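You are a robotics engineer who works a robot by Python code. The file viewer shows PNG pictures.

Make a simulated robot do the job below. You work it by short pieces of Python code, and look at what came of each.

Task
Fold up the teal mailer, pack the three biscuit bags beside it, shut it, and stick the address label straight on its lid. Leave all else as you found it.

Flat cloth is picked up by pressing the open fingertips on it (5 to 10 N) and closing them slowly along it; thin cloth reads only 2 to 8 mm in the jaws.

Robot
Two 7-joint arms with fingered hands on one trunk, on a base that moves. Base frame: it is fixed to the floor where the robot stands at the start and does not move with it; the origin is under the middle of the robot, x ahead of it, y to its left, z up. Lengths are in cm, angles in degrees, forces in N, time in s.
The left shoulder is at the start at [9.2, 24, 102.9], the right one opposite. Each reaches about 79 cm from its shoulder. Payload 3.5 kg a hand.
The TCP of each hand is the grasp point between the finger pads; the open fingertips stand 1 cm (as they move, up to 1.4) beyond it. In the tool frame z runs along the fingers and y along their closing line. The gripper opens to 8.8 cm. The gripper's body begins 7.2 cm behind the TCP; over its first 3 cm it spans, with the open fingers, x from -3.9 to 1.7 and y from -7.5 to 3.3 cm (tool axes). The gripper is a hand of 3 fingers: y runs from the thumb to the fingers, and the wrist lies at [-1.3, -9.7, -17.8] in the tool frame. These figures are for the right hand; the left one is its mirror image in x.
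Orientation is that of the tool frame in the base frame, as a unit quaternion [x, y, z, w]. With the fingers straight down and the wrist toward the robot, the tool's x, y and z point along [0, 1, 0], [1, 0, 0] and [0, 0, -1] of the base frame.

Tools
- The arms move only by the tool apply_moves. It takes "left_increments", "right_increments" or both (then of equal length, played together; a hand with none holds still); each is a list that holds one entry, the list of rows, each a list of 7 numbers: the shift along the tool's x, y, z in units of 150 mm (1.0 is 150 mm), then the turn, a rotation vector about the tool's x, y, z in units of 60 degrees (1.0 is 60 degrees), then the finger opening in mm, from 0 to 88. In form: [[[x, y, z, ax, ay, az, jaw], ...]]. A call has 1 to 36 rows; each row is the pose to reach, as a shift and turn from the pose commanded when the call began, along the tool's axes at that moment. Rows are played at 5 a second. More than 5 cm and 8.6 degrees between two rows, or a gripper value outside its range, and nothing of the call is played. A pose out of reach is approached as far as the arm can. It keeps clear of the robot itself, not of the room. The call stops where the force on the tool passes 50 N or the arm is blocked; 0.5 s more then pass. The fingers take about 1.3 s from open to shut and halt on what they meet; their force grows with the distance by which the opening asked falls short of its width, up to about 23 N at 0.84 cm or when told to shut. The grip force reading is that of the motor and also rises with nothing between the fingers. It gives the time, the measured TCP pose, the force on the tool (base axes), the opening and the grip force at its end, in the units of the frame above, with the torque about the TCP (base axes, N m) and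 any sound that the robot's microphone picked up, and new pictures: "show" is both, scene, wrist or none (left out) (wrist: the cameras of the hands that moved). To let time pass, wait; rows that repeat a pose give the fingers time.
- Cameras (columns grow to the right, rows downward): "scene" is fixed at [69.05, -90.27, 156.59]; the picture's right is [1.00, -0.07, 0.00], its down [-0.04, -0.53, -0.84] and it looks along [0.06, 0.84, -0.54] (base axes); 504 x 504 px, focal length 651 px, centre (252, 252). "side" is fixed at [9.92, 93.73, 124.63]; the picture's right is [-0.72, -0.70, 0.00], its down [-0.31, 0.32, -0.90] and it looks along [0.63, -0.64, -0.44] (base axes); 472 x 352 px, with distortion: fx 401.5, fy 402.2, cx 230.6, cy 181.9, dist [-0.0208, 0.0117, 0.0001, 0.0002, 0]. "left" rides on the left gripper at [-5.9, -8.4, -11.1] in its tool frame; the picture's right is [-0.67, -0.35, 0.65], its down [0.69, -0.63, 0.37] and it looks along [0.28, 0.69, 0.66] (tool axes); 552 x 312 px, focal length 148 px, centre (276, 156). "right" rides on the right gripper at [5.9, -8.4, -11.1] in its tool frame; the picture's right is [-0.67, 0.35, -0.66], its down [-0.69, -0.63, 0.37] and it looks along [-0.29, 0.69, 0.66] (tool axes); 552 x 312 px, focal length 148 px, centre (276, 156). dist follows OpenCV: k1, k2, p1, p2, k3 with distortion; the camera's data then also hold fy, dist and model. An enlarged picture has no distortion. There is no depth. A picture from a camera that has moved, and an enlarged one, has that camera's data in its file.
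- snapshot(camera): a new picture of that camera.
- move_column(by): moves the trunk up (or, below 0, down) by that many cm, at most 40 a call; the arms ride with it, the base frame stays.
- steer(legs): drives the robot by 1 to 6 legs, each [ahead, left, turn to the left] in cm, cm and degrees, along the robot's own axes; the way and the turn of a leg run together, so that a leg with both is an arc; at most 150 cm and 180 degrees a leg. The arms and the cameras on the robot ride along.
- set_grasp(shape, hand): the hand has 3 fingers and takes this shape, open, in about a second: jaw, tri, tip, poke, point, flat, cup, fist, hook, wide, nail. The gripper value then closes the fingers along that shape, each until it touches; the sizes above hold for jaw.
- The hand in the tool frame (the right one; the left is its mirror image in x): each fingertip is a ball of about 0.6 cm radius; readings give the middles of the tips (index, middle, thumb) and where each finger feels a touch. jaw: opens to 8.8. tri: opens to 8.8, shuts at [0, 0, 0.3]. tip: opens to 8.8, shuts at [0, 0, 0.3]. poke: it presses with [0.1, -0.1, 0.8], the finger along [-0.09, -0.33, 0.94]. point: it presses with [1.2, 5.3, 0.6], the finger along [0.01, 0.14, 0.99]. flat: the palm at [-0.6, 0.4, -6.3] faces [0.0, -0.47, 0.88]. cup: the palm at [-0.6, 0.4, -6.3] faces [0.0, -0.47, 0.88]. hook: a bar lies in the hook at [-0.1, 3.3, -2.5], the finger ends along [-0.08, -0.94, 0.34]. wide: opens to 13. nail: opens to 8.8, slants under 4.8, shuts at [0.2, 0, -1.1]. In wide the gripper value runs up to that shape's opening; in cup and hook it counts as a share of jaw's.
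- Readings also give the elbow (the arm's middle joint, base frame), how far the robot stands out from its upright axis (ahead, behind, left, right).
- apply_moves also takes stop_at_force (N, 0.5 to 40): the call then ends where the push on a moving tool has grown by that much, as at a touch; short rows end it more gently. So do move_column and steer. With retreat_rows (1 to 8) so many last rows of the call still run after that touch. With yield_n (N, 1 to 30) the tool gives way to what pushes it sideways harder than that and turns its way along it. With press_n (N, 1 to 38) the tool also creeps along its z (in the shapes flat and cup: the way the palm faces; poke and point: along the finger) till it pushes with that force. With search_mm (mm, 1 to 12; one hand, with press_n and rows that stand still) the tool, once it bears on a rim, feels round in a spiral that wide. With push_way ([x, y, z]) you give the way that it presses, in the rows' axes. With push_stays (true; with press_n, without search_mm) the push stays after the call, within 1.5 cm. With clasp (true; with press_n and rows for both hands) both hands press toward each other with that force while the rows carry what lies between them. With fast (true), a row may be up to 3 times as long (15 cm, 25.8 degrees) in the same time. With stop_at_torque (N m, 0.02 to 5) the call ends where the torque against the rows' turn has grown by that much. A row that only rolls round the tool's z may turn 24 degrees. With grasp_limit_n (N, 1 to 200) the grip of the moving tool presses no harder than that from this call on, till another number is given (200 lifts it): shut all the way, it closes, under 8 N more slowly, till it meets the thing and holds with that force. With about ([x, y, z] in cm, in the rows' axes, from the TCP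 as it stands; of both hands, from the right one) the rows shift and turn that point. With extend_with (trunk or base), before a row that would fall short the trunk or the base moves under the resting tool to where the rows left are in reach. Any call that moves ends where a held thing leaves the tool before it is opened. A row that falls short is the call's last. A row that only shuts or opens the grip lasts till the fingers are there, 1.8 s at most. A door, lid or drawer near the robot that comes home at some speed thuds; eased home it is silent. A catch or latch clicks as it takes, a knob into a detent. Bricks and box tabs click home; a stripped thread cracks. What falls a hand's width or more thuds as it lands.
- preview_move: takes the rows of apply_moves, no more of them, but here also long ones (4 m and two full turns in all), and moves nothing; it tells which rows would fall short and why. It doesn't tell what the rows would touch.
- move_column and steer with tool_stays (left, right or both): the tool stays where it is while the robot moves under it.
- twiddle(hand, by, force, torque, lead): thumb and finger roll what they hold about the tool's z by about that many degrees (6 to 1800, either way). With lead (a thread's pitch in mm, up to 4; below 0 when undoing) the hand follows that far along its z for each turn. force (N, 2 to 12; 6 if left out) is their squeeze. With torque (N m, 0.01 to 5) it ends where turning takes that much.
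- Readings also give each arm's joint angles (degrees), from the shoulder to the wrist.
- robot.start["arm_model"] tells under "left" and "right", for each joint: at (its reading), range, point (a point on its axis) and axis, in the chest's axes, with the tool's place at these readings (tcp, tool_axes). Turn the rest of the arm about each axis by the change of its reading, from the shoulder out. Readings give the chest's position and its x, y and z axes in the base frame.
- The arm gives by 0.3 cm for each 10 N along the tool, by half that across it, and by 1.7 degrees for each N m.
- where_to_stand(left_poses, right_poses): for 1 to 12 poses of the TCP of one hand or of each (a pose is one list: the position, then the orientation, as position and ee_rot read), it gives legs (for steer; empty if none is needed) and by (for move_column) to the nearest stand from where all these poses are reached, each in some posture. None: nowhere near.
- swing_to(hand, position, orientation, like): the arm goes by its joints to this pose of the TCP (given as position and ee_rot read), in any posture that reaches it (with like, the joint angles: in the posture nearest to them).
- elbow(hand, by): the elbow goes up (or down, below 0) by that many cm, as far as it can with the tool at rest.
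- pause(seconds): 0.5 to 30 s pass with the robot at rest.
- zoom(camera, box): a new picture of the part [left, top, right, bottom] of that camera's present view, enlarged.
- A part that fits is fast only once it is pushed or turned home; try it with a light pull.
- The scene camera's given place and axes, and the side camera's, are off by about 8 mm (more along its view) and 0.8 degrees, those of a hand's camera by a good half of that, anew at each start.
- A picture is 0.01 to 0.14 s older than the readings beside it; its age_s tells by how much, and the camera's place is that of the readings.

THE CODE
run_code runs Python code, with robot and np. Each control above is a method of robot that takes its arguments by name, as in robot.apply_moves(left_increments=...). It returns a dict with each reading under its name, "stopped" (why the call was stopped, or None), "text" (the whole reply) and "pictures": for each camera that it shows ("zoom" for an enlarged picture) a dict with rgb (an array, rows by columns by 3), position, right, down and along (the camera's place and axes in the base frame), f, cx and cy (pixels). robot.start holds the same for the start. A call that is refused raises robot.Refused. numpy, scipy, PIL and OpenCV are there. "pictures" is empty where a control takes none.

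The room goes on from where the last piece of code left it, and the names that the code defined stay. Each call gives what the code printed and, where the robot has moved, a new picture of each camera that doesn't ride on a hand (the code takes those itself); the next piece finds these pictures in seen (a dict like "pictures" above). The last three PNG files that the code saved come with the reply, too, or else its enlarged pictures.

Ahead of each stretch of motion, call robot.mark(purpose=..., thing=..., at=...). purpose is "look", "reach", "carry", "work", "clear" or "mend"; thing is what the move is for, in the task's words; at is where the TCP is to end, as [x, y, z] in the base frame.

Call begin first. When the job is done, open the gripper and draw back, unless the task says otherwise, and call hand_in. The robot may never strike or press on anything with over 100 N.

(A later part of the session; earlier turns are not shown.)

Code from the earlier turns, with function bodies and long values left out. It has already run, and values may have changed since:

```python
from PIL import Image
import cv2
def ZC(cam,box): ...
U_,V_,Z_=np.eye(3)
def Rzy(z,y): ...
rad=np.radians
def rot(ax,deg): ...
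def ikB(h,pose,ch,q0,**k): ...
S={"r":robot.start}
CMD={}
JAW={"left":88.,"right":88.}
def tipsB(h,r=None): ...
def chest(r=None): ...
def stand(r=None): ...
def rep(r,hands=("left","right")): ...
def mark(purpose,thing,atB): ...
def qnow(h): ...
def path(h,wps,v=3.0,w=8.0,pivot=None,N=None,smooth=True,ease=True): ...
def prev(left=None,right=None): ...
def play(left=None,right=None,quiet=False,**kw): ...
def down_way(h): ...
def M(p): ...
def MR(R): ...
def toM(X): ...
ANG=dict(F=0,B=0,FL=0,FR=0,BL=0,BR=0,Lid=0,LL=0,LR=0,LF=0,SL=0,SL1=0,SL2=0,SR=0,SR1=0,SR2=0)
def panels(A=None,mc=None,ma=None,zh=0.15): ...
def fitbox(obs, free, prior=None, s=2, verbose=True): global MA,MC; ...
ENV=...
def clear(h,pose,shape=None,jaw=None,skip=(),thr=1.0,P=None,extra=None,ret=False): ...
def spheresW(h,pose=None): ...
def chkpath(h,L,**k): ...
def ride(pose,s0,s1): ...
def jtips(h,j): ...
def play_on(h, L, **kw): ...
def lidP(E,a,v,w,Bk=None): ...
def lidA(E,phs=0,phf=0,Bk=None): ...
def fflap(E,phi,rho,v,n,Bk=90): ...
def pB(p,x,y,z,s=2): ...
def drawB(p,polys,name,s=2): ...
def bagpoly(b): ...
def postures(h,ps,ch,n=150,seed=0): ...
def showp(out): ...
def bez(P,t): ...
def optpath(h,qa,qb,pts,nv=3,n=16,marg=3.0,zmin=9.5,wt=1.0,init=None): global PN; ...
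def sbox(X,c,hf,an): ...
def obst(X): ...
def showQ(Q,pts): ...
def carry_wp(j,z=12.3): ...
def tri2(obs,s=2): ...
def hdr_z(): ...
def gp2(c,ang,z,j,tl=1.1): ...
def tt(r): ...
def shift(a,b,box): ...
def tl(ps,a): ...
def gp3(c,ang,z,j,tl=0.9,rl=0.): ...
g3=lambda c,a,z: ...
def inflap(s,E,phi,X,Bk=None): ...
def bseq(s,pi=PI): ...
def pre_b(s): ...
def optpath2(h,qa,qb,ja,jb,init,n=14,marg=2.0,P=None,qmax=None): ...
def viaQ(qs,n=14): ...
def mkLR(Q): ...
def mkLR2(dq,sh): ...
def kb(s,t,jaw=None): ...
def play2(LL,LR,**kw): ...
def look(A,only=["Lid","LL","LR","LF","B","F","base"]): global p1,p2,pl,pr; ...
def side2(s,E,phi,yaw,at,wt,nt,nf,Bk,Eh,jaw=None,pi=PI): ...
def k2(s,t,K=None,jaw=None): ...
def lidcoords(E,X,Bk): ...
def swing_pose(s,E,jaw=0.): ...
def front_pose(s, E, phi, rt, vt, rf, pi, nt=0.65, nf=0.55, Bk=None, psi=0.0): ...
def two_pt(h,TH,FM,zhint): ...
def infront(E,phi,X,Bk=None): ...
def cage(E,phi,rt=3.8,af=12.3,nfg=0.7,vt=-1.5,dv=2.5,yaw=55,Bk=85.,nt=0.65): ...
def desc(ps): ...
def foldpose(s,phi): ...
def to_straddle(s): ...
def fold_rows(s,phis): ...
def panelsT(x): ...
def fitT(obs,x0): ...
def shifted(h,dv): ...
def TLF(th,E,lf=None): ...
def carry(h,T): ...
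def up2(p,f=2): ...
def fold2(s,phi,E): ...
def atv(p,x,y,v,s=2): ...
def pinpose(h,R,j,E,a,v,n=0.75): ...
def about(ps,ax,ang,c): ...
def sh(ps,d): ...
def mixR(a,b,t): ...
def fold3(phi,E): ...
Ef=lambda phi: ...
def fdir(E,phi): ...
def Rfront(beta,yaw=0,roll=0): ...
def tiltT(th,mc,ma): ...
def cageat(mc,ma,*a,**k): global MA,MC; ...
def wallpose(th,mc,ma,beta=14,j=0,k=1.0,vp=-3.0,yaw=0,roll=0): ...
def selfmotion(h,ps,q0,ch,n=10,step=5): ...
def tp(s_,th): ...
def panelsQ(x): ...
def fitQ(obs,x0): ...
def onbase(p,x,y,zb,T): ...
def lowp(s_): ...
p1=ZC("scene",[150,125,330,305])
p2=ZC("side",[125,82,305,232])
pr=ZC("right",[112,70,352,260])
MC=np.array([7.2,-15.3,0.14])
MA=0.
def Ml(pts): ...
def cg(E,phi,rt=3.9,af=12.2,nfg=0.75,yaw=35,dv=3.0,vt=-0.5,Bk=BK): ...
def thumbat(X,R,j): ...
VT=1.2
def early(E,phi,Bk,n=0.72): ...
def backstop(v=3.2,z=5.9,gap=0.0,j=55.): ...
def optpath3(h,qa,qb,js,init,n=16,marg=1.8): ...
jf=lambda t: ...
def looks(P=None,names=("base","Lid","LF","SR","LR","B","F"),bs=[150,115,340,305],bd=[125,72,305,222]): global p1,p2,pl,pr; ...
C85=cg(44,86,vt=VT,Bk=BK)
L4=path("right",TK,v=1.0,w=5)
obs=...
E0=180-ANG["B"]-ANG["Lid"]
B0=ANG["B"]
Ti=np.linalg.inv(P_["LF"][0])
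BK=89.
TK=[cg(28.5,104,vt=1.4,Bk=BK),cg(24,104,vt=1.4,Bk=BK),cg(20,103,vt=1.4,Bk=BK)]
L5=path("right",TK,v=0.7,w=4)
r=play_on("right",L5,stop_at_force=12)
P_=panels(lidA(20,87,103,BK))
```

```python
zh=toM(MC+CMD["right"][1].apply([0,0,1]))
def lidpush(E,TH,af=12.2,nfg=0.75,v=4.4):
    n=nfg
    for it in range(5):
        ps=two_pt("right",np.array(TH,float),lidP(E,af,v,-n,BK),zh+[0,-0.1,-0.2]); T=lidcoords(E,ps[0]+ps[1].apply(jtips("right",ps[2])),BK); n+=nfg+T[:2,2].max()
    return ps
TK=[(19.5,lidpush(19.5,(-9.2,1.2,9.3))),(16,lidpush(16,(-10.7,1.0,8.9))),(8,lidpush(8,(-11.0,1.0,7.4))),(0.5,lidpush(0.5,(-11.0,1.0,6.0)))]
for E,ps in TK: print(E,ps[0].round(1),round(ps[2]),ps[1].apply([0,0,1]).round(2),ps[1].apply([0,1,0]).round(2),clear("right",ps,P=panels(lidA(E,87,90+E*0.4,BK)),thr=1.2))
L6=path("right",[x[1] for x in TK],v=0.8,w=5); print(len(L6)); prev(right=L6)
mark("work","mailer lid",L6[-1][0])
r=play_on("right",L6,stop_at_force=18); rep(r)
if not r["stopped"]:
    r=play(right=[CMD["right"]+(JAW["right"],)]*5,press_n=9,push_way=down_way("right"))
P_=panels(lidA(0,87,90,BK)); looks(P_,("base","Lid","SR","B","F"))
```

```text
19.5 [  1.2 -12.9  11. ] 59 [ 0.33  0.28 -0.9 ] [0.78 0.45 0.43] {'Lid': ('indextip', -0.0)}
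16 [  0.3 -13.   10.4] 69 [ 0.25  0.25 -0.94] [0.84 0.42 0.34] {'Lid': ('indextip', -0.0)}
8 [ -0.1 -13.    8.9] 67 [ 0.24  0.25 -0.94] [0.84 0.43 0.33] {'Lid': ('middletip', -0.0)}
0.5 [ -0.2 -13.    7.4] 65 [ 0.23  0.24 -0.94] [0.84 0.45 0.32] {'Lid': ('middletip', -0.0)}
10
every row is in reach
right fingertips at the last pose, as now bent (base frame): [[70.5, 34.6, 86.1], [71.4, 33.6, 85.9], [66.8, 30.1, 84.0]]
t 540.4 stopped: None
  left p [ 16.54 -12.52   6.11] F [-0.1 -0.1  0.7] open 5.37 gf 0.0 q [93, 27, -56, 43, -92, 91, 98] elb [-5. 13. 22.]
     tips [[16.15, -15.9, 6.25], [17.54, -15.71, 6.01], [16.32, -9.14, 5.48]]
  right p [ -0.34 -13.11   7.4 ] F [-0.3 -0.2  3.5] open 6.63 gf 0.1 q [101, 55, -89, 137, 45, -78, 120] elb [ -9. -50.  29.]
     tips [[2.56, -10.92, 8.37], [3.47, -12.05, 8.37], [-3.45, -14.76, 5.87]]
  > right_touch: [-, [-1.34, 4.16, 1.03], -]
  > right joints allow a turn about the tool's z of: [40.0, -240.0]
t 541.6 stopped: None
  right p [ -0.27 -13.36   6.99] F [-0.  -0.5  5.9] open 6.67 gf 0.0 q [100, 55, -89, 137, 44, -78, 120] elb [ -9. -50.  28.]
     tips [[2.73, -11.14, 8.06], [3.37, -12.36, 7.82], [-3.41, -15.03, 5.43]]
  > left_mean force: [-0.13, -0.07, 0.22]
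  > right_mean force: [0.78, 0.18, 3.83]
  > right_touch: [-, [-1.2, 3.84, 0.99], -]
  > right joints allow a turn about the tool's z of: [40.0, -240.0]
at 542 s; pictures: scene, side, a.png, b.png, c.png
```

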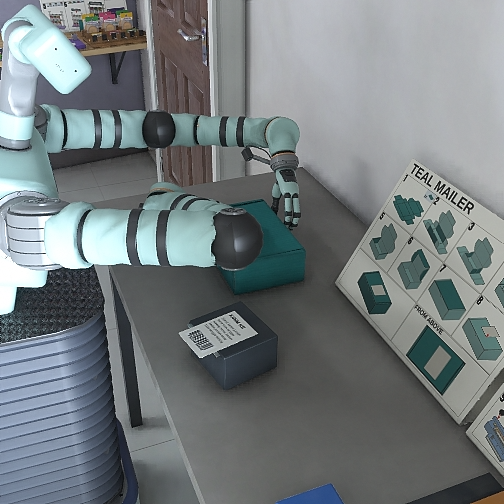

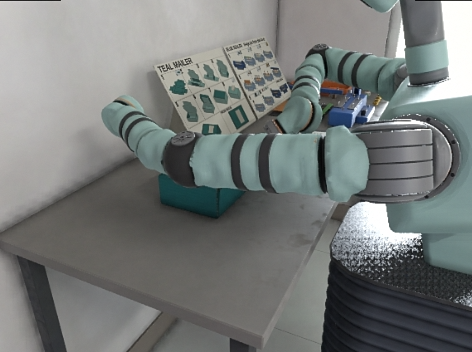

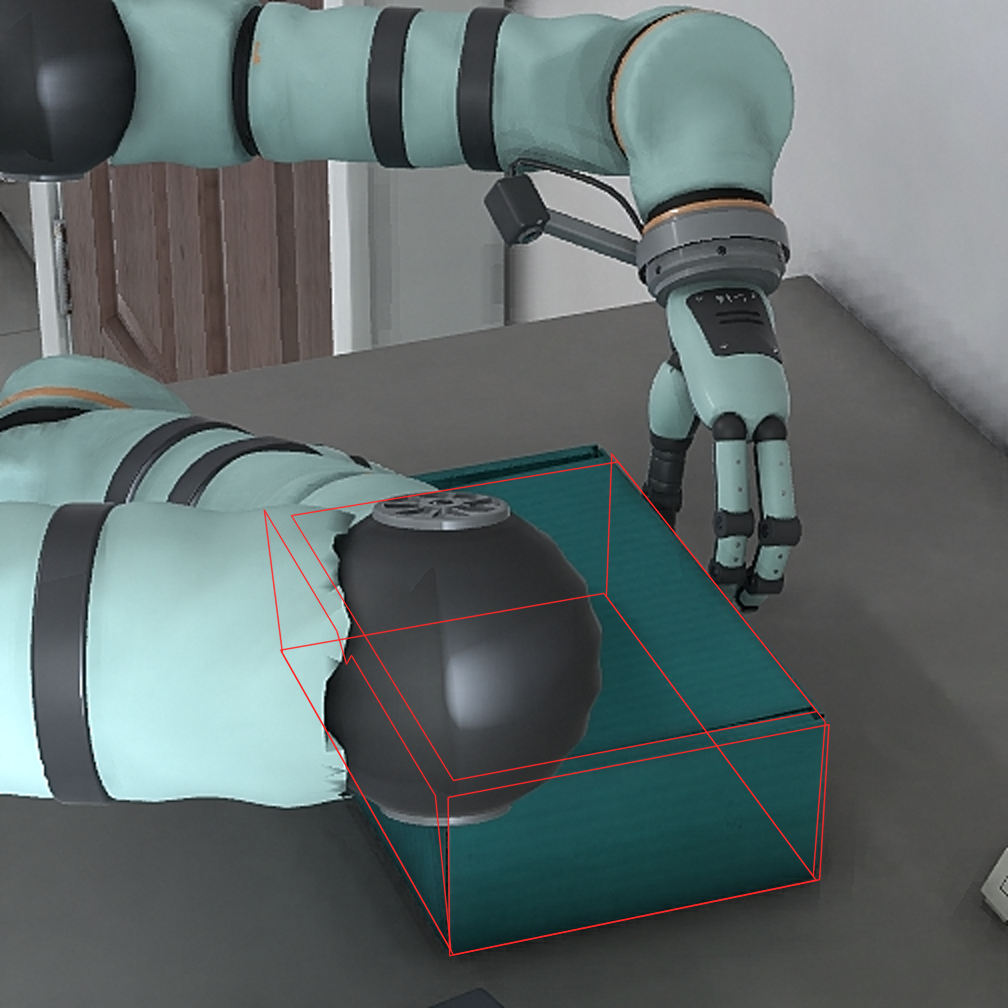

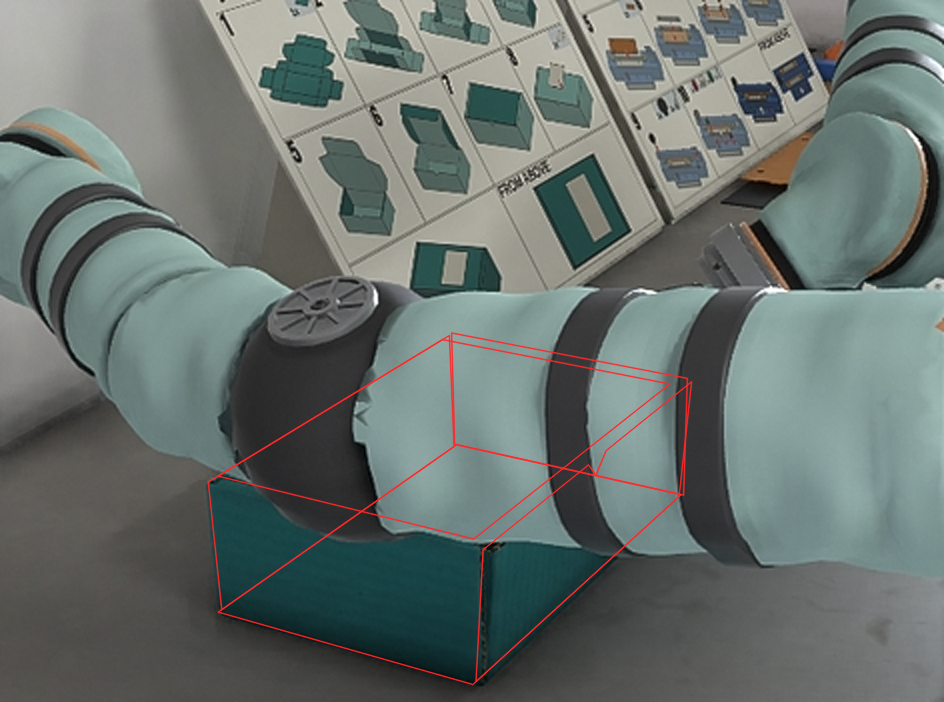

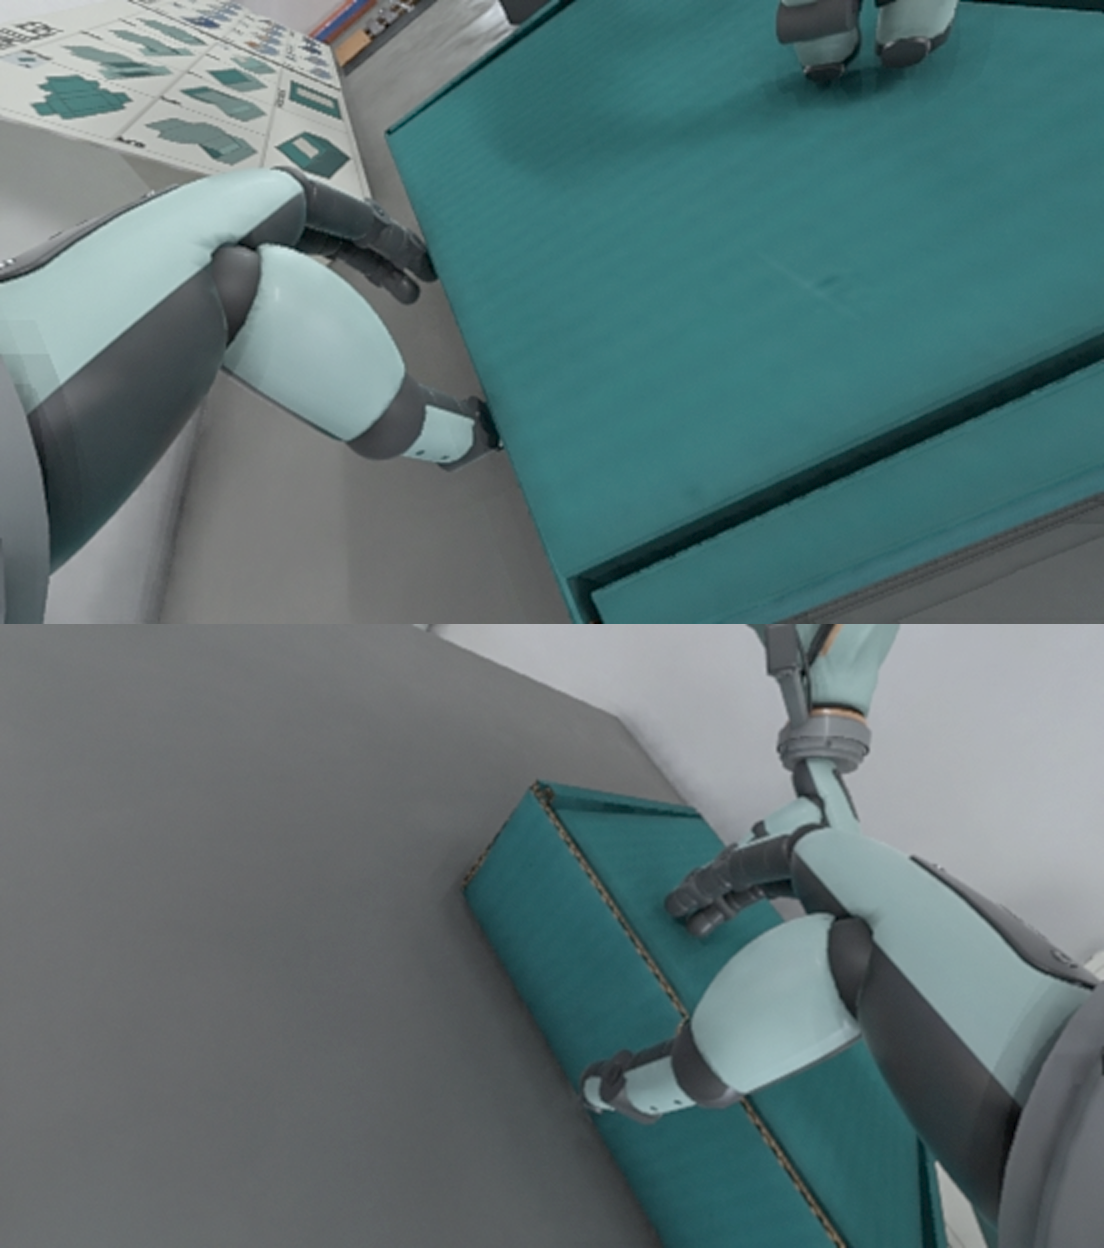

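```python
pa=ZC("scene",[170,295,286,395]); Image.fromarray(up2(pa)).save("a.png")
pb=ZC("scene",[345,265,475,405]); Image.fromarray(up2(pb)).save("b.png")
pc=ZC("left",[150,40,290,140]); Image.fromarray(up2(pc)).save("c.png")
print(S["r"]["text"][-600:]); print(ENV)
```

```text
t_opening: 6.67
right_gripper_force: 0.0
right_shape: jaw
right_fingertips: [[0.52, 3.84, 0.25], [-0.88, 3.75, 0.33], [-0.02, -3.87, 0.31]]
right_touch: [-, [-1.2, 3.84, 0.99], -]
right_joint angles: [99.8, 54.9, -88.9, 137.0, 43.9, -78.1, 120.1]
right_elbow: [71.53, -5.82, 105.91]
right joints allow a turn about the tool's z of: [40.0, -240.0]
trunk travel left (down, up): [-12.6, 32.9]
robot x, y, heading: [23.97, 19.61, 16.8]
stands out: [72.0, 25.5, 32.7, 44.3]
chest position: [29.56, 20.94, 104.03]
chest axes: [[0.9194, 0.2732, -0.283], [-0.2847, 0.9586, 0.0004], [0.2714, 0.0802, 0.9591]]
{'table': ([9.05, -77.2, -1.5], [30.3, 100, 1.5], 1.0), 'leg': ([-19, 19.3, -40], [1.8, 1.8, 38], 0), 'printer': ([-7.6, -46.6, 3.75], [6, 6, 3.75], 12.7), 'label': ([-14.5, -48, 7.5], [2, 3.9, 0.1], 12.7), 'wall': ([48, 0, 0], [10, 200, 200], 1.0)}
at 542 s; pictures: a.png, b.png, c.png
```

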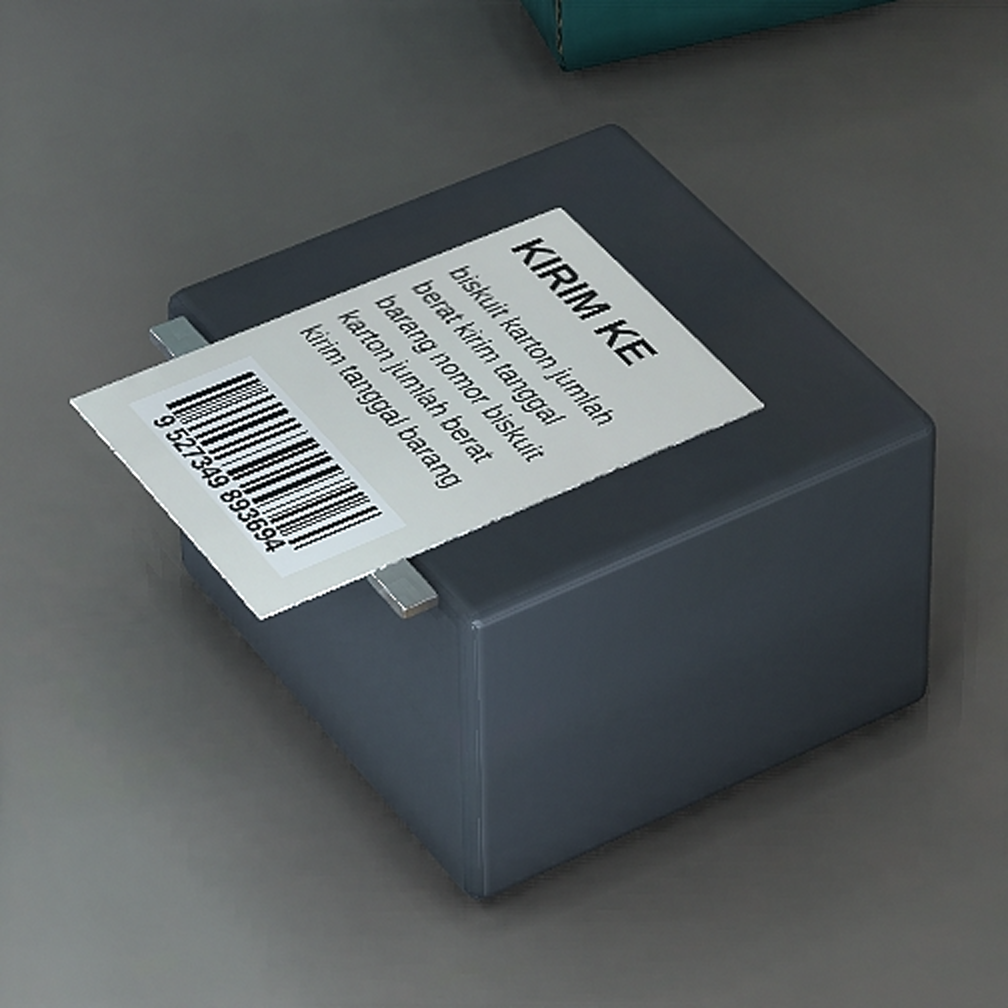

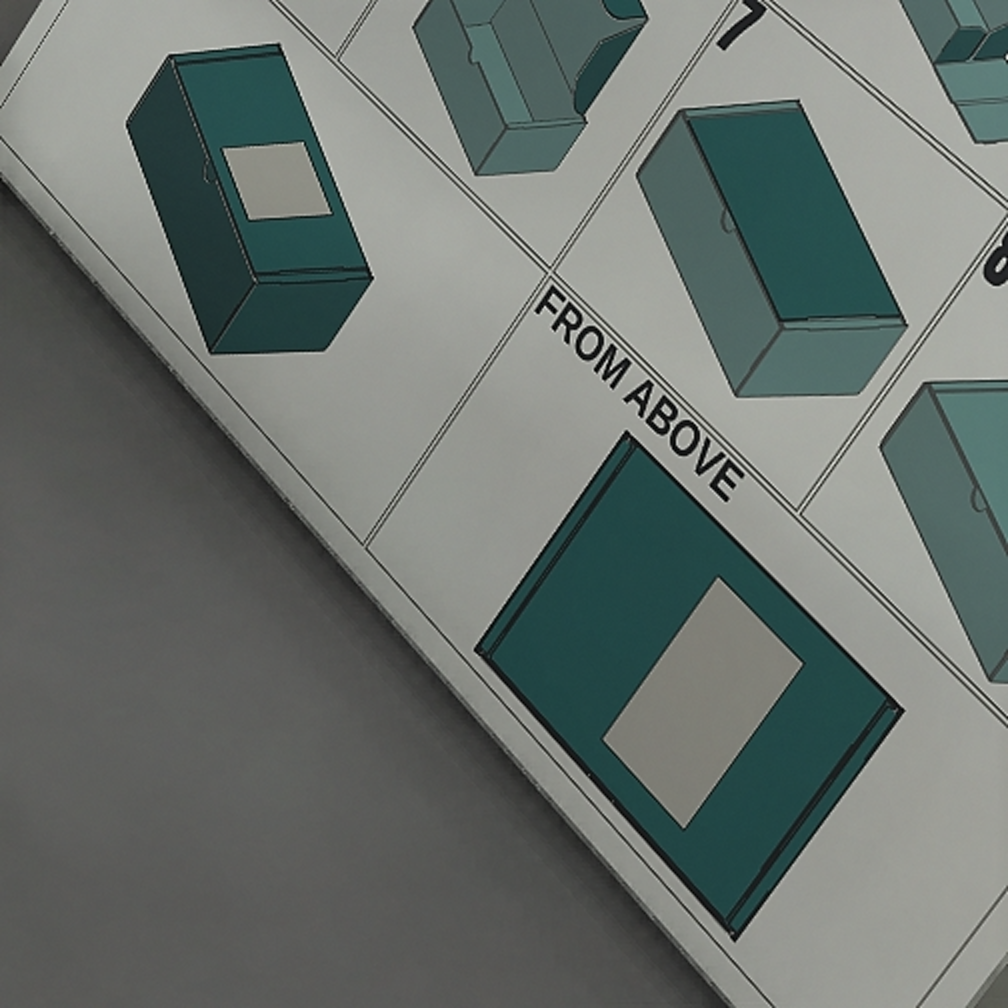

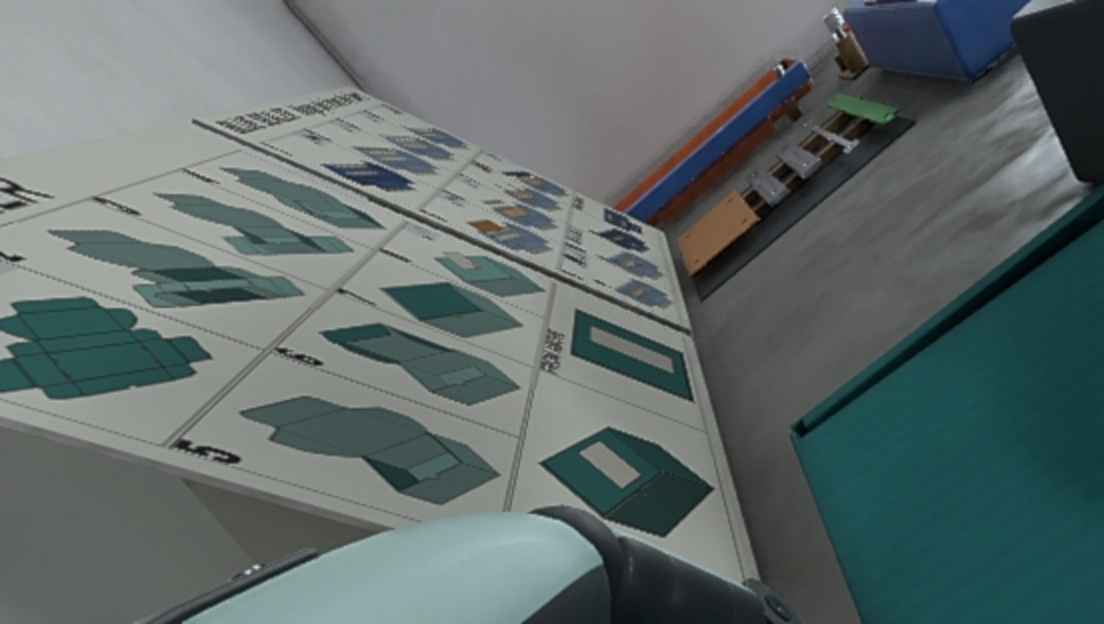

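```python
Hm=cv2.getPerspectiveTransform(np.float32([(627,432),(904,709),(735,941),(474,650)]),np.float32([(7.75,12.15),(7.75,-12.15),(-7.75,-12.15),(-7.75,12.15)]))
Ld=cv2.perspectiveTransform(np.float32([[(718,576),(804,663),(684,829),(602,739)]]),Hm)[0]; print(Ld.round(2),Ld.mean(0))
def height(p,top,bot):
    b=pB(p,*bot,0); zs=np.linspace(5,10,501); d=[np.linalg.norm(pB(p,*top,z)[:2]-b[:2]) for z in zs]; i=int(np.argmin(d)); return round(zs[i],2),round(d[i],2),b.round(2)
print(height(pa,(936,420),(927,697)),height(pa,(480,620),(486,903)))
for z in (7.5,7.7):
    Lc=np.array([pB(pa,x,y,z) for x,y in ((69,401),(260,620),(765,405),(560,207))]); print(z,Lc.round(2).tolist(),[round(float(np.linalg.norm(Lc[i]-Lc[i-1])),2) for i in range(4)],np.degrees(np.arctan2(*((Lc[2]+Lc[3]-Lc[0]-Lc[1])[[1,0]]))).round(2),np.degrees(np.arctan2(*((Lc[0]+Lc[3]-Lc[1]-Lc[2])[[1,0]]))).round(2))
print("bar",[pB(pa,x,y,7.5).round(2).tolist() for x,y in ((148,328),(182,315),(405,606),(437,595))],"printer",[pB(pa,x,y,7.5).round(2).tolist() for x,y in ((614,124),(936,420),(478,620),(168,297))])
```

```text
[[ 5.63  1.77]
 [ 5.64 -5.74]
 [-5.65 -5.72]
 [-5.65  1.76]] [-0.00812936 -1.9846783 ]
(np.float64(7.26), np.float64(0.01), array([ -0.48, -50.44,   0.  ])) (np.float64(7.27), np.float64(0.0), array([-10.76, -52.88,   0.  ]))
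7.5 [[-16.38, -44.29, 7.5], [-14.7, -51.71, 7.5], [-3.59, -49.12, 7.5], [-5.27, -41.73, 7.5]] [11.4, 7.61, 11.41, 7.57] 13.08 102.81
7.7 [[-16.43, -44.53, 7.7], [-14.75, -51.93, 7.7], [-3.68, -49.34, 7.7], [-5.36, -41.98, 7.7]] [11.36, 7.58, 11.38, 7.55] 13.08 102.81
bar [[-14.3, -42.63, 7.5], [-13.55, -42.47, 7.5], [-12.03, -52.28, 7.5], [-11.37, -52.19, 7.5]] printer [[-3.27, -39.43, 7.5], [-0.61, -50.7, 7.5], [-10.87, -53.12, 7.5], [-13.66, -41.81, 7.5]]
at 542 s; pictures: none, as the robot has not moved
```

```python
ch=chest(); LYAW=12.95; Lc=np.array([pB(pa,x,y,7.6) for x,y in ((69,401),(260,620),(765,405),(560,207))]); NE=Lc[:2].mean(0); dL=np.array([np.cos(rad(LYAW)),np.sin(rad(LYAW)),0])
def lgrasp(beta,s=1.3,j=0.,back=0.,up=0.):
    R=Rfront(beta,LYAW); return (NE+dL*(s-back)+[0,0,up]-R.apply([-0.1,0,0.3]),R,j)
def lplace(pitch,up=0.,j=0.):
    R=MR(Rfront(90-pitch)); X=np.array([5.7-10.05*np.cos(rad(pitch)),-2,7.45+10.05*np.sin(rad(pitch))+up]); return (M(X)-R.apply([-0.1,0,0.3]),R,j)
Pc=panels(lidA(-1.5,87,90,88)); ENV0=dict(ENV)
for beta in (80,72,65):
    G=lgrasp(beta,j=30); print(beta,G[0].round(1),clear("right",G,P=Pc,thr=2.5))
    sol=postures("right",G,ch,n=60); seen_=[]
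    for q,el in sorted(sol,key=lambda x:x[1][2]):
        if all(np.abs(q-s_).max()>25 for s_ in seen_): seen_.append(q); print("    ",np.round(q).astype(int),el.round(0))
for pitch in (18,22):
    Pl=lplace(pitch); print("place",pitch,Pl[0].round(1),clear("right",Pl,P=Pc,thr=3.5))
    sol=postures("right",Pl,ch,n=60); seen_=[]
    for q,el in sorted(sol,key=lambda x:x[1][2]):
        if all(np.abs(q-s_).max()>25 for s_ in seen_): seen_.append(q); print("    ",np.round(q).astype(int),el.round(0))
```

```text
80 [-14.6 -47.8   7.7] {'printer': ('thumbtip', 0.6), 'label': ('thumb', 1.3)}
     [-19 -11  43 131 152 -66 -79] [-53. -33.  -1.]
     [-30   6  28 130 -38  52  48] [-58. -40.   3.]
     [ -37   24   17  130 -161  -48 -136] [-60. -48.   8.]
     [-38  24  17 130  -5  48  18] [-60. -49.   8.]
     [-41  42   8 130  19  56 -10] [-59. -56.  14.]
     [-42  68  -5 130  35  80 -40] [-52. -64.  21.]
     [-25  93 -35 131  34 113 -66] [-40. -67.  25.]
     [150 129 147 125  27 112 -62] [-41. -66.  26.]
     [  -4   98  -60  132  -65 -124 -169] [-37. -67.  26.]
     [ -3  98 -61 132  29 124 -75] [-36. -67.  26.]
     [  70   92 -146  131  -33 -164 -144] [-27. -66.  27.]
     [  20   99  -88  132  -60 -132 -166] [-34. -67.  27.]
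     [  69   93 -145  131    0  163 -111] [-27. -66.  27.]
     [ 30  99 -99 132  22 135 -85] [-33. -67.  27.]
72 [-14.6 -47.8   7.7] {'printer': ('thumbtip', 0.9), 'label': ('thumb', 1.1)}
     [-12 -16  54 136 138 -74 -59] [-50. -30.  -2.]
     [-35  12  27 135 -35  41  53] [-60. -43.   6.]
     [ -41   27   19  135 -163  -38 -137] [-61. -50.  11.]
     [-43  32  17 135   7  39  13] [-61. -52.  12.]
     [-47  49  10 134  30  50 -15] [-59. -58.  17.]
     [-50  71   1 134  43  73 -40] [-52. -64.  24.]
     [-25 102 -39 136  40 114 -68] [-37. -67.  29.]
     [  -2  105  -65  137  -62 -119 -171] [-35. -67.  29.]
     [  2 105 -69 137  36 120 -73] [-35. -67.  29.]
     [145 120 147 130  33 112 -65] [-38. -66.  30.]
     [  22  105  -91  137  -61 -123 -170] [-34. -67.  30.]
     [  33  105 -103  137   32  125  -76] [-34. -67.  30.]
     [  72  101 -147  135   24  135  -85] [-30. -66.  30.]
     [  72  101 -147  135  -55 -135 -164] [-30. -66.  30.]
65 [-14.6 -47.8   7.7] {'printer': ('thumbtip', 1.2), 'label': ('thumb', 0.8)}
     [-13 -14  54 140 130 -72 -51] [-51. -32.  -2.]
     [-34   8  33 139 143 -40 -82] [-60. -41.   5.]
     [-40  20  26 139 -31  31  57] [-62. -46.   9.]
     [ -45   31   21  139 -164  -29 -139] [-62. -51.  13.]
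     [-47  38  19 138  18  31  10] [-61. -54.  15.]
     [-53  57  13 138  43  47 -22] [-58. -60.  22.]
     [-59  79   7 138  52  73 -44] [-49. -65.  28.]
     [  7 111 -75 141  43 115 -69] [-34. -66.  32.]
     [  35  111 -105  141   41  114  -68] [-34. -66.  32.]
     [-20 110 -47 140  45 115 -69] [-34. -66.  32.]
     [  75  110 -147  139   38  114  -68] [-34. -66.  32.]
     [141 111 147 135  38 114 -67] [-35. -66.  32.]
place 18 [  3.4 -17.7  10.6] {'F': ('thumb', 1.3), 'Lid': ('thumb', 1.8), 'LF': ('thumb', 1.8), 'table': ('wrist', 1.7)}
     [  11   -2  -35  124   85   39 -127] [-38. -34.  -5.]
     [  28   18  -48  124   84   72 -131] [-29. -43.  -4.]
     [ 28  18 -48 124 -56 -73  89] [-28. -43.  -4.]
     [  -2  -23  -27  123   78   10 -117] [-43. -24.  -2.]
     [  47   31  -65  125   81  102 -135] [-19. -47.   2.]
     [  53   33  -70  125  -29 -111  116] [-17. -47.   4.]
     [  72   37  -88  126   71  140 -144] [-11. -46.  12.]
     [  75   37  -92  126    6 -146  151] [-10. -46.  13.]
place 22 [  3.6 -17.7  11.3] {'F': ('thumb', 2.2), 'Lid': ('thumb', 2.6), 'LF': ('thumb', 2.7)}
     [   8  -11  -31  126   99   32 -143] [-40. -29.  -4.]
     [  27   14  -45  127   91   71 -139] [-29. -41.  -4.]
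     [ 28  15 -46 127 -50 -71  81] [-29. -41.  -4.]
     [ 43  28 -59 128 -34 -97 100] [-21. -46.   1.]
     [  45   29  -60  128   87   99 -139] [-20. -46.   1.]
     [  62   36  -76  128  -11 -124  125] [-13. -47.   8.]
     [  64   36  -78  128   81  127 -142] [-13. -47.   9.]
     [  78   38  -91  128   14 -148  152] [ -9. -46.  14.]
     [  85   37  -97  128   67  162 -154] [ -7. -45.  17.]
     [ 140   -2 -145  126  115 -164 -102] [-12. -19.  37.]
     [ 144   -7 -147  126  164  150  -53] [-14. -17.  38.]
at 542 s; pictures: none, as the robot has not moved
```

```python
def Rtop(p,yaw): return rot(Z_,yaw)*Rzy(np.array([np.cos(rad(p)),0,-np.sin(rad(p))]),np.array([-np.sin(rad(p)),0,-np.cos(rad(p))]))
PP=np.array([-0.1,0,0.3])
def lgrasp(p,s=1.3,j=0.,back=0.,up=0.):
    R=Rtop(p,LYAW); return (NE+dL*(s-back)+[0,0,up]-R.apply(PP),R,j)
def lplace(pitch,up=0.,j=0.):
    R=MR(Rtop(pitch,0)); X=np.array([5.7-10.05*np.cos(rad(pitch)),-2,7.45+10.05*np.sin(rad(pitch))+up]); return (M(X)-R.apply(PP),R,j)
print(clear("right",lgrasp(12,j=30),P=Pc,thr=2.5),clear("right",lplace(21),P=Pc,thr=2.5))
s0=stand(); ch0=chest()
for st in ((-46.8,-12.3,0),(-51,-6,0),(-55,-12.3,0),(-54,-8,0),(-52,-9,-12),(-58,-14,0)):
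    ch=ride(ch0,s0,st); print(st)
    for ps in (lgrasp(12,back=3),lgrasp(12),lplace(21)):
        sol=postures("right",ps,ch,n=50); sol=[x for x in sol if x[0][5]<0 and 14<x[1][2]<42]; seen_=[]
        for q,el in sorted(sol,key=lambda x:x[1][2]):
            if all(np.abs(q-s_).max()>22 for s_ in seen_): seen_.append(q); print("    ",np.round(q).astype(int).tolist(),el.round(0),end="")
        print()
```

```text
{'printer': ('middletip', 0.6), 'label': ('indextip', 1.2)} {'F': ('middle', 1.0), 'Lid': ('middle', 1.3), 'LF': ('middle', 1.3)}
(-46.8, -12.3, 0)


     [76, 30, -48, 124, 116, -164, -23] [ -8. -42.  14.]     [89, 39, -61, 125, 103, -135, -35] [ -7. -45.  21.]     [104, 45, -78, 125, 98, -112, -39] [ -6. -45.  29.]     [132, 44, -107, 125, 93, -79, -42] [ -9. -41.  41.]
(-51, -6, 0)
     [-54, 57, 52, 144, 91, -52, -166] [-61. -55.  24.]
     [-49, 64, 50, 142, 87, -52, -158] [-58. -57.  24.]
     [76, 45, -48, 123, 98, -133, -53] [-14. -43.  18.]     [101, 57, -77, 124, 92, -102, -56] [-13. -45.  29.]     [128, 56, -109, 124, 88, -75, -56] [-15. -41.  40.]
(-55, -12.3, 0)


     [78, 29, -44, 107, 91, -139, -57] [-16. -42.  15.]     [95, 41, -67, 108, 92, -113, -58] [-14. -45.  24.]     [115, 45, -92, 108, 93, -88, -59] [-15. -44.  34.]
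(-54, -8, 0)

     [-42, 71, 44, 142, 81, -54, -146] [-56. -61.  23.]
     [78, 40, -47, 115, 93, -131, -59] [-16. -43.  17.]     [102, 52, -78, 116, 92, -99, -60] [-15. -45.  30.]     [125, 52, -105, 115, 90, -75, -60] [-16. -42.  39.]
(-52, -9, -12)

     [-25, 97, 25, 141, 69, -44, -129] [-53. -64.  29.]     [13, 125, -24, 144, 32, -21, -92] [-48. -61.  41.]
     [82, 21, -49, 104, 87, -133, -65] [-18. -41.  15.]     [98, 31, -68, 105, 90, -109, -64] [-17. -44.  24.]     [119, 35, -92, 105, 92, -83, -65] [-17. -43.  35.]
(-58, -14, 0)

     [-66, 100, 59, 142, 53, -42, -106] [-49. -68.  34.]
     [80, 25, -44, 98, 85, -133, -66] [-18. -41.  15.]     [102, 39, -74, 99, 91, -102, -64] [-17. -44.  27.]     [123, 40, -101, 99, 95, -76, -66] [-18. -42.  37.]
at 542 s; pictures: none, as the robot has not moved
```

```python
def Rlab(yaw,pitch): return rot(Z_,yaw)*rot(V_,pitch)
def Rin(psi,p0=0.): return Rtop(p0,psi)
def lgrasp(psi,p=8,s=1.15,j=0.,back=0.,up=0.):
    R=Rlab(LYAW,0)*Rin(psi,p); return (NE+dL*s+[0,0,up]-R.apply(PP+[0,0,back]),R,j)
def lplace(psi,pitch,up=0.,j=0.):
    R=MR(Rlab(0,pitch)*Rin(psi)); X=np.array([5.7-10.2*np.cos(rad(pitch)),-2,7.45+10.2*np.sin(rad(pitch))+up]); return (M(X)-R.apply(PP),R,j)
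for st in ((-46.8,-12.3,0),(-53,-12.3,0)):
  ch=ride(ch0,s0,st)
  for psi in (25,40,55):
    print(st,psi,clear("right",lgrasp(psi,j=25),P=Pc,thr=2.5),clear("right",lplace(psi,22),P=Pc,thr=2.5))
    for ps in (lgrasp(psi,back=3),lgrasp(psi),lplace(psi,22)):
        sol=postures("right",ps,ch,n=50); sol=[x for x in sol if 12<x[1][2]<42 and x[0][0]>-30]; seen_=[]
        for q,el in sorted(sol,key=lambda x:(x[0][5]>0,x[1][2])):
            if all(np.abs(q-s_).max()>28 for s_ in seen_): seen_.append(q); print("  ",np.round(q).astype(int).tolist(),el.round(0).astype(int).tolist(),end="")
        print("\n   -")
```

```text
(-46.8, -12.3, 0) 25 {'printer': ('indextip', 0.3), 'label': ('indextip', 1.0)} {'F': ('middle', 1.3), 'Lid': ('middle', 1.7), 'LF': ('middle', 1.7)}
   [107, 36, 125, 143, -15, -164, 58] [-6, -46, 28]
   -

   -
   [72, 47, -44, 131, 91, -111, -78] [-11, -51, 16]   [97, 60, -74, 132, 85, -81, -77] [-10, -53, 29]   [126, 60, -106, 132, 77, -55, -73] [-11, -50, 39]   [70, 44, -41, 131, -164, 115, 26] [-11, -50, 15]   [92, 59, -68, 132, -144, 85, 53] [-10, -53, 27]
   -
(-46.8, -12.3, 0) 40 {'printer': ('indextip', 0.2), 'label': ('indextip', 1.0)} {'F': ('middle', 1.3), 'Lid': ('middle', 1.5), 'LF': ('middle', 1.5)}
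   [106, 33, 123, 133, -21, -164, 54] [-6, -45, 28]   [89, 147, -116, 134, 162, -46, 96] [-50, -60, 37]   [106, 33, 123, 133, 10, 164, 86] [-6, -45, 28]   [89, 147, -116, 134, -42, 46, -108] [-50, -60, 37]
   -
   [108, 27, 125, 137, -17, -164, 58] [-5, -41, 28]   [100, 146, -121, 137, 148, -44, 110] [-50, -61, 34]   [108, 27, 125, 137, 15, 164, 89] [-5, -41, 28]   [103, 147, -122, 137, -58, 46, -91] [-51, -61, 33]   [76, 140, -106, 137, -27, 35, -113] [-46, -61, 40]
   -
   [62, 48, -34, 129, 93, -98, -105] [-14, -53, 13]   [90, 67, -69, 130, 87, -63, -105] [-13, -56, 27]   [121, 68, -106, 130, 78, -38, -101] [-13, -54, 38]   [73, 59, -48, 130, -136, 81, 28] [-13, -56, 20]   [98, 69, -78, 130, -125, 57, 45] [-13, -56, 30]   [124, 67, -110, 130, -122, 36, 62] [-13, -53, 39]
   -
(-46.8, -12.3, 0) 55 {'printer': ('indextip', 0.0), 'label': ('indextip', 1.0)} {'F': ('middle', 1.3), 'Lid': ('middle', 1.4), 'LF': ('middle', 1.4)}
   [-28, 56, 48, 123, 146, -102, 145] [-51, -62, 15]   [105, 31, 121, 124, -26, -164, 50] [-6, -44, 27]   [107, 143, -122, 124, 159, -67, 103] [-49, -63, 33]   [-25, 53, 49, 123, -101, 107, -99] [-50, -62, 13]   [105, 31, 121, 124, 5, 164, 82] [-6, -44, 27]   [98, 140, -117, 124, -50, 63, -117] [-47, -63, 35]   [60, 135, -93, 125, -23, 55, -137] [-42, -62, 41]
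   -
   [-24, 54, 45, 127, 142, -100, 150] [-50, -62, 13]   [107, 25, 123, 129, -23, -164, 52] [-5, -40, 27]   [105, 140, -122, 129, 156, -59, 104] [-47, -63, 33]   [107, 25, 123, 129, 8, 164, 83] [-5, -40, 27]   [110, 141, -124, 128, -60, 61, -106] [-48, -63, 32]   [74, 134, -101, 129, -32, 50, -123] [-43, -63, 39]
   -
   [67, 62, -43, 124, 102, -70, -135] [-15, -57, 18]   [103, 73, -89, 125, 102, -36, -143] [-14, -57, 32]   [129, 69, -120, 125, 110, -16, -156] [-14, -54, 40]   [62, 57, -36, 124, -122, 78, 3] [-15, -56, 16]   [88, 72, -70, 125, -104, 48, 15] [-14, -58, 27]
   -
(-53, -12.3, 0) 25 {'printer': ('indextip', 0.3), 'label': ('indextip', 1.0)} {'F': ('middle', 1.3), 'Lid': ('middle', 1.7), 'LF': ('middle', 1.7)}
   [-28, 51, 46, 137, 116, -79, 172] [-58, -61, 13]   [111, 25, 125, 139, -4, -164, 76] [-11, -39, 29]   [102, 145, -121, 139, 132, -31, 130] [-56, -62, 34]   [78, 139, -105, 139, 163, -20, 98] [-52, -62, 39]   [104, 145, -122, 139, -65, 32, -64] [-56, -62, 33]   [82, 140, -108, 139, -34, 21, -86] [-53, -62, 38]   [66, 138, -96, 140, -3, 19, -113] [-50, -61, 41]
   -
   [112, 17, 126, 139, 3, -164, 83] [-11, -36, 28]   [95, 136, -115, 140, 129, -20, 134] [-51, -63, 36]   [72, 133, -97, 140, 164, -13, 98] [-49, -63, 39]   [58, 133, -86, 140, -164, -12, 69] [-47, -62, 41]   [100, 137, -119, 140, -67, 23, -53] [-52, -63, 34]   [78, 134, -102, 140, -34, 14, -77] [-49, -63, 38]   [60, 133, -88, 140, 5, 12, -113] [-47, -62, 41]
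   -
   [67, 37, -34, 117, 89, -116, -92] [-17, -47, 12]   [91, 56, -65, 118, 88, -82, -91] [-16, -52, 25]   [125, 58, -108, 118, 83, -48, -88] [-17, -49, 39]   [69, 40, -37, 117, -164, 112, 15] [-17, -48, 13]   [89, 55, -64, 118, -140, 83, 41] [-16, -52, 25]   [120, 59, -102, 118, -124, 53, 63] [-16, -50, 37]
   -
(-53, -12.3, 0) 40 {'printer': ('indextip', 0.2), 'label': ('indextip', 1.0)} {'F': ('middle', 1.3), 'Lid': ('middle', 1.5), 'LF': ('middle', 1.5)}
   [110, 26, 123, 128, -12, -164, 70] [-11, -40, 29]   [97, 136, -115, 128, 157, -43, 106] [-52, -63, 35]   [110, 26, 123, 128, 19, 164, 101] [-11, -40, 29]   [114, 141, -126, 128, -61, 51, -87] [-54, -63, 31]   [79, 134, -103, 129, -29, 39, -107] [-49, -63, 38]   [50, 133, -82, 129, -4, 37, -128] [-46, -62, 42]
   -
   [111, 20, 125, 130, -7, -164, 74] [-11, -37, 28]   [100, 132, -117, 131, 151, -37, 112] [-50, -64, 35]   [45, 131, -73, 131, -164, -31, 71] [-44, -62, 42]   [117, 137, -128, 130, -63, 45, -79] [-51, -64, 31]   [87, 131, -107, 131, -38, 34, -94] [-48, -64, 37]   [51, 130, -78, 131, -6, 31, -119] [-45, -62, 41]
   -
   [66, 46, -34, 115, 94, -94, -117] [-18, -52, 14]   [87, 62, -64, 116, 93, -65, -118] [-18, -55, 25]   [110, 65, -93, 116, 92, -43, -120] [-18, -54, 34]   [76, 56, -49, 116, -130, 78, 18] [-18, -54, 20]
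   -
(-53, -12.3, 0) 55 {'printer': ('indextip', 0.0), 'label': ('indextip', 1.0)} {'F': ('middle', 1.3), 'Lid': ('middle', 1.4), 'LF': ('middle', 1.4)}
   [-14, 61, 39, 116, 143, -102, 150] [-51, -64, 13]   [109, 26, 122, 117, -19, -164, 65] [-11, -40, 28]   [107, 130, -121, 118, 163, -61, 102] [-48, -65, 34]   [36, 128, -66, 118, -164, -53, 72] [-42, -62, 41]   [-12, 59, 39, 116, -103, 105, -94] [-50, -64, 12]   [109, 26, 122, 117, 13, 164, 97] [-11, -40, 28]   [113, 131, -125, 117, -54, 63, -108] [-49, -65, 32]   [70, 126, -93, 118, -30, 55, -122] [-45, -64, 38]
   -
   [110, 20, 123, 121, -15, -164, 67] [-11, -37, 28]   [104, 126, -119, 121, 161, -54, 103] [-47, -65, 34]   [29, 127, -56, 121, -164, -47, 72] [-41, -62, 41]   [107, 127, -121, 121, -49, 54, -105] [-47, -65, 34]   [71, 124, -91, 122, -31, 49, -116] [-44, -64, 37]
   -
   [62, 45, -28, 109, 105, -90, -140] [-20, -52, 12]   [85, 65, -64, 110, 110, -54, -151] [-19, -56, 25]   [113, 67, -101, 110, 124, -31, -167] [-18, -54, 35]   [127, 64, -120, 110, 144, -20, 172] [-18, -52, 39]   [67, 53, -38, 109, -119, 79, -8] [-19, -54, 16]   [90, 66, -71, 110, -95, 50, 1] [-19, -56, 27]   [112, 67, -100, 110, -74, 32, -2] [-18, -54, 34]   [130, 62, -125, 110, -35, 18, -26] [-18, -51, 40]
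   -
at 542 s; pictures: none, as the robot has not moved
```

```python
def lpress(v=-2.,u=4.9,z=8.4,j=34.,tilt=0.):
    R=MR(rot(V_,-tilt)*Rzy(np.array([0.0,-0.16,-0.987]),np.array([0.1,-0.98,0.16]))); T=R.apply(jtips("left",j))
    return (M([u,v,z])-T[[0,2]].mean(0),R,j)
for st in ((-52,-14,-30),(-53,-20,-22),(-53,-16,-38)):
  ch=ride(ch0,s0,st); print(st)
  for psi in (-20,0,15):
    print(" psi",psi)
    for ps in (lgrasp(psi,back=3.5),lplace(psi,22)):
        sol=postures("right",ps,ch,n=40); sol=[x for x in sol if 18<x[1][2]<38 and x[0][0]>-30 and x[0][5]<0]; seen_=[]
        for q,el in sorted(sol,key=lambda x:x[1][2]):
            if all(np.abs(q-s_).max()>22 for s_ in seen_): seen_.append(q); print("  ",np.round(q).astype(int).tolist(),el.round(0).astype(int).tolist(),end="")
        print()
  q=qnow("left")
  for t in np.linspace(0,1,7): q,e,J=ikB("left",lpress(z=12)[:2],ride(ch0,s0,s0+(np.array(st)-s0)*t),q)
  print(" left",q.round(),round(e,2),J[3].round())
```

```text
(-52, -14, -30)
 psi -20

   [99, -23, -46, 54, 66, -128, -70] [-26, -32, 20]   [125, -12, -84, 55, 103, -100, -67] [-24, -34, 30]
 psi 0
   [55, 77, -47, 144, 65, -64, -119] [-56, -70, 21]
   [95, -9, -52, 73, 74, -115, -85] [-25, -39, 19]   [117, 1, -78, 74, 92, -88, -82] [-24, -41, 29]
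 psi 15
   [53, 82, -44, 136, 85, -49, -156] [-58, -70, 23]   [78, 89, -74, 136, 77, -34, -152] [-56, -71, 29]   [114, 87, -117, 136, 60, -20, -139] [-53, -70, 35]
   [96, 1, -57, 80, 81, -98, -101] [-25, -44, 20]   [113, 9, -78, 80, 92, -74, -100] [-24, -46, 29]   [132, 10, -99, 80, 104, -50, -103] [-25, -43, 37]
 left [ 60.  81. -33.  94. -87.  69. 127.] 0.01 [-5. 16. 24.]
(-53, -20, -22)
 psi -20

   [104, -23, -46, 46, 68, -126, -66] [-24, -33, 22]   [124, -14, -83, 47, 104, -104, -64] [-23, -34, 29]
 psi 0

   [97, -9, -53, 70, 75, -116, -78] [-22, -41, 20]   [120, 1, -82, 70, 96, -88, -76] [-21, -42, 30]
 psi 15

   [93, -1, -52, 79, 76, -105, -95] [-22, -45, 18]   [112, 8, -76, 79, 89, -80, -91] [-21, -47, 28]   [130, 9, -97, 79, 101, -56, -94] [-22, -45, 36]
 left [ 68.  74. -38.  86. -87.  76. 117.] 0.01 [-8. 13. 23.]
(-53, -16, -38)
 psi -20
   [87, 53, -77, 141, 60, -93, -70] [-47, -70, 22]   [110, 53, -101, 141, 53, -79, -57] [-45, -68, 32]

 psi 0
   [70, 62, -59, 137, 66, -69, -117] [-55, -71, 19]   [112, 66, -107, 137, 43, -44, -91] [-51, -70, 34]
   [105, -23, -51, 52, 69, -101, -99] [-29, -37, 22]   [122, -15, -76, 53, 94, -82, -96] [-28, -38, 29]
 psi 15
   [66, 64, -52, 129, 84, -59, -152] [-57, -71, 19]   [118, 68, -116, 129, 53, -18, -126] [-52, -70, 36]
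   [95, -19, -44, 61, 68, -98, -116] [-30, -40, 18]   [112, -9, -68, 61, 89, -78, -112] [-28, -43, 26]   [136, -6, -99, 61, 118, -48, -120] [-29, -40, 35]
 left [ 33.  99. -18.  96. -65.  59. 117.] 0.0 [-7. 15. 30.]
at 542 s; pictures: none, as the robot has not moved
```

```python
def best_q(h,ps,ch,q0,zt):
    c=[x for x in selfmotion(h,ps,q0,ch,n=5,step=4) if x[1]<0.1]
    return min(c,key=lambda x:abs(x[2][2]-zt)) if c else None
for st in ((-60,-16,-15),(-62,-14,-20),(-62,-18,-12),(-60,-12,-22),(-63,-12,-25),(-64,-16,-18)):
  ch=ride(ch0,s0,st); print(st)
  for psi in (0,15):
    out=[best_q("right",ps,ch,q0,28) for ps,q0 in ((lgrasp(psi,back=3.0),[80,70,-70,130,70,-55,-110]),(lgrasp(psi),[80,70,-70,130,70,-55,-110]),(lplace(psi,22),[110,20,-78,80,92,-85,-80]))]
    print("  psi",psi,[(np.round(o[0]).astype(int).tolist(),o[2].round().astype(int).tolist()) if o else None for o in out])
  for tl in (0,15):
    q,e,J=ikB("left",lpress(tilt=tl)[:2],ch,qnow("left")); print("  left",tl,q.round(),round(e,2),J[3].round(),clear("left",lpress(tilt=tl),P=Pc,thr=6,extra=spheresW("right",lplace(15,22))).get("other"))
```

```text
(-60, -16, -15)
  psi 0 [([62, 90, -59, 143, 55, -56, -103], [-52, -72, 27]), ([79, 87, -76, 138, 53, -54, -100], [-48, -72, 28]), ([108, 10, -72, 67, 88, -94, -85], [-25, -41, 26])]
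  psi 15 [([56, 95, -53, 135, 74, -37, -143], [-54, -72, 28]), ([66, 89, -62, 132, 71, -40, -139], [-51, -72, 27]), ([112, 20, -82, 74, 94, -71, -102], [-25, -45, 30])]
  left 0 [ 88.  45. -50.  44. -92.  83.  96.] 0.0 [-13.   7.  23.] None
  left 15 [ 80.  52. -46.  66. -97.  67. 106.] 0.0 [-14.  11.  21.] ('palm', 5.4)
(-62, -14, -20)
  psi 0 [([82, 84, -77, 134, 57, -50, -109], [-54, -70, 28]), ([83, 78, -77, 128, 59, -50, -110], [-51, -70, 27]), ([117, 4, -84, 52, 98, -78, -98], [-29, -37, 30])]
  psi 15 [([70, 86, -64, 126, 83, -39, -153], [-56, -71, 27]), ([86, 82, -81, 122, 78, -34, -148], [-52, -70, 29]), ([112, 12, -79, 61, 97, -69, -115], [-29, -42, 28])]
  left 0 [ 87.  48. -49.  41. -92.  84.  95.] 0.01 [-13.   6.  23.] None
  left 15 [ 78.  55. -44.  64. -96.  66. 105.] 0.01 [-14.  11.  21.] ('palm', 5.4)
(-62, -18, -12)
  psi 0 [([78, 91, -76, 143, 50, -56, -94], [-50, -73, 29]), ([80, 86, -77, 138, 52, -57, -95], [-47, -73, 28]), ([108, 9, -71, 61, 88, -93, -87], [-26, -40, 26])]
  psi 15 [([55, 94, -52, 136, 70, -39, -136], [-53, -74, 28]), ([65, 89, -61, 132, 68, -42, -133], [-50, -74, 27]), ([112, 19, -82, 69, 95, -71, -104], [-25, -45, 29])]
  left 0 [ 99.  31. -55.  11. -90.  93.  75.] 0.22 [-16.  -2.  26.] None
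  left 15 [ 85.  45. -47.  52. -95.  71.  95.] 0.0 [-16.   8.  22.] ('palm', 5.4)
(-60, -12, -22)
  psi 0 [([81, 87, -77, 134, 58, -46, -114], [-55, -69, 29]), ([83, 81, -77, 129, 60, -47, -114], [-52, -68, 28]), ([108, 5, -70, 61, 87, -90, -94], [-28, -38, 26])]
  psi 15 [([70, 88, -64, 125, 87, -36, -161], [-57, -69, 27]), ([86, 84, -82, 122, 82, -32, -155], [-53, -68, 29]), ([112, 15, -80, 68, 96, -69, -112], [-28, -43, 29])]
  left 0 [ 82.  53. -47.  55. -93.  79. 106.] 0.0 [-11.  10.  22.] None
  left 15 [ 75.  59. -44.  73. -99.  63. 114.] 0.0 [-12.  14.  21.] ('palm', 5.4)
(-63, -12, -25)
  psi 0 [([85, 77, -78, 125, 63, -47, -118], [-56, -68, 27]), ([94, 72, -87, 120, 62, -43, -116], [-53, -67, 29]), ([118, -6, -82, 37, 100, -75, -111], [-33, -33, 28])]
  psi 15 [([88, 80, -82, 117, 90, -33, -163], [-57, -68, 29]), ([89, 74, -82, 113, 88, -34, -159], [-54, -68, 28]), ([113, 3, -77, 48, 100, -68, -127], [-32, -38, 28])]
  left 0 [ 84.  53. -47.  44. -91.  82.  97.] 0.03 [-13.   7.  23.] None
  left 15 [ 75.  60. -42.  65. -96.  65. 107.] 0.0 [-14.  12.  21.] ('palm', 5.4)
(-64, -16, -18)
  psi 0 [([83, 81, -77, 133, 57, -53, -105], [-52, -72, 28]), ([91, 77, -86, 127, 56, -50, -103], [-49, -70, 29]), ([117, -1, -84, 41, 99, -77, -104], [-31, -36, 29])]
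  psi 15 [([84, 86, -80, 126, 75, -34, -144], [-54, -72, 29]), ([86, 80, -80, 121, 74, -36, -142], [-52, -71, 28]), ([113, 8, -79, 52, 98, -69, -119], [-30, -41, 28])]
  left 0 [ 97.  36. -55.  11. -89.  92.  75.] 0.25 [-16.  -2.  26.] None
  left 15 [ 82.  50. -45.  52. -94.  70.  95.] 0.01 [-16.   8.  22.] ('palm', 5.4)
at 542 s; pictures: none, as the robot has not moved
```

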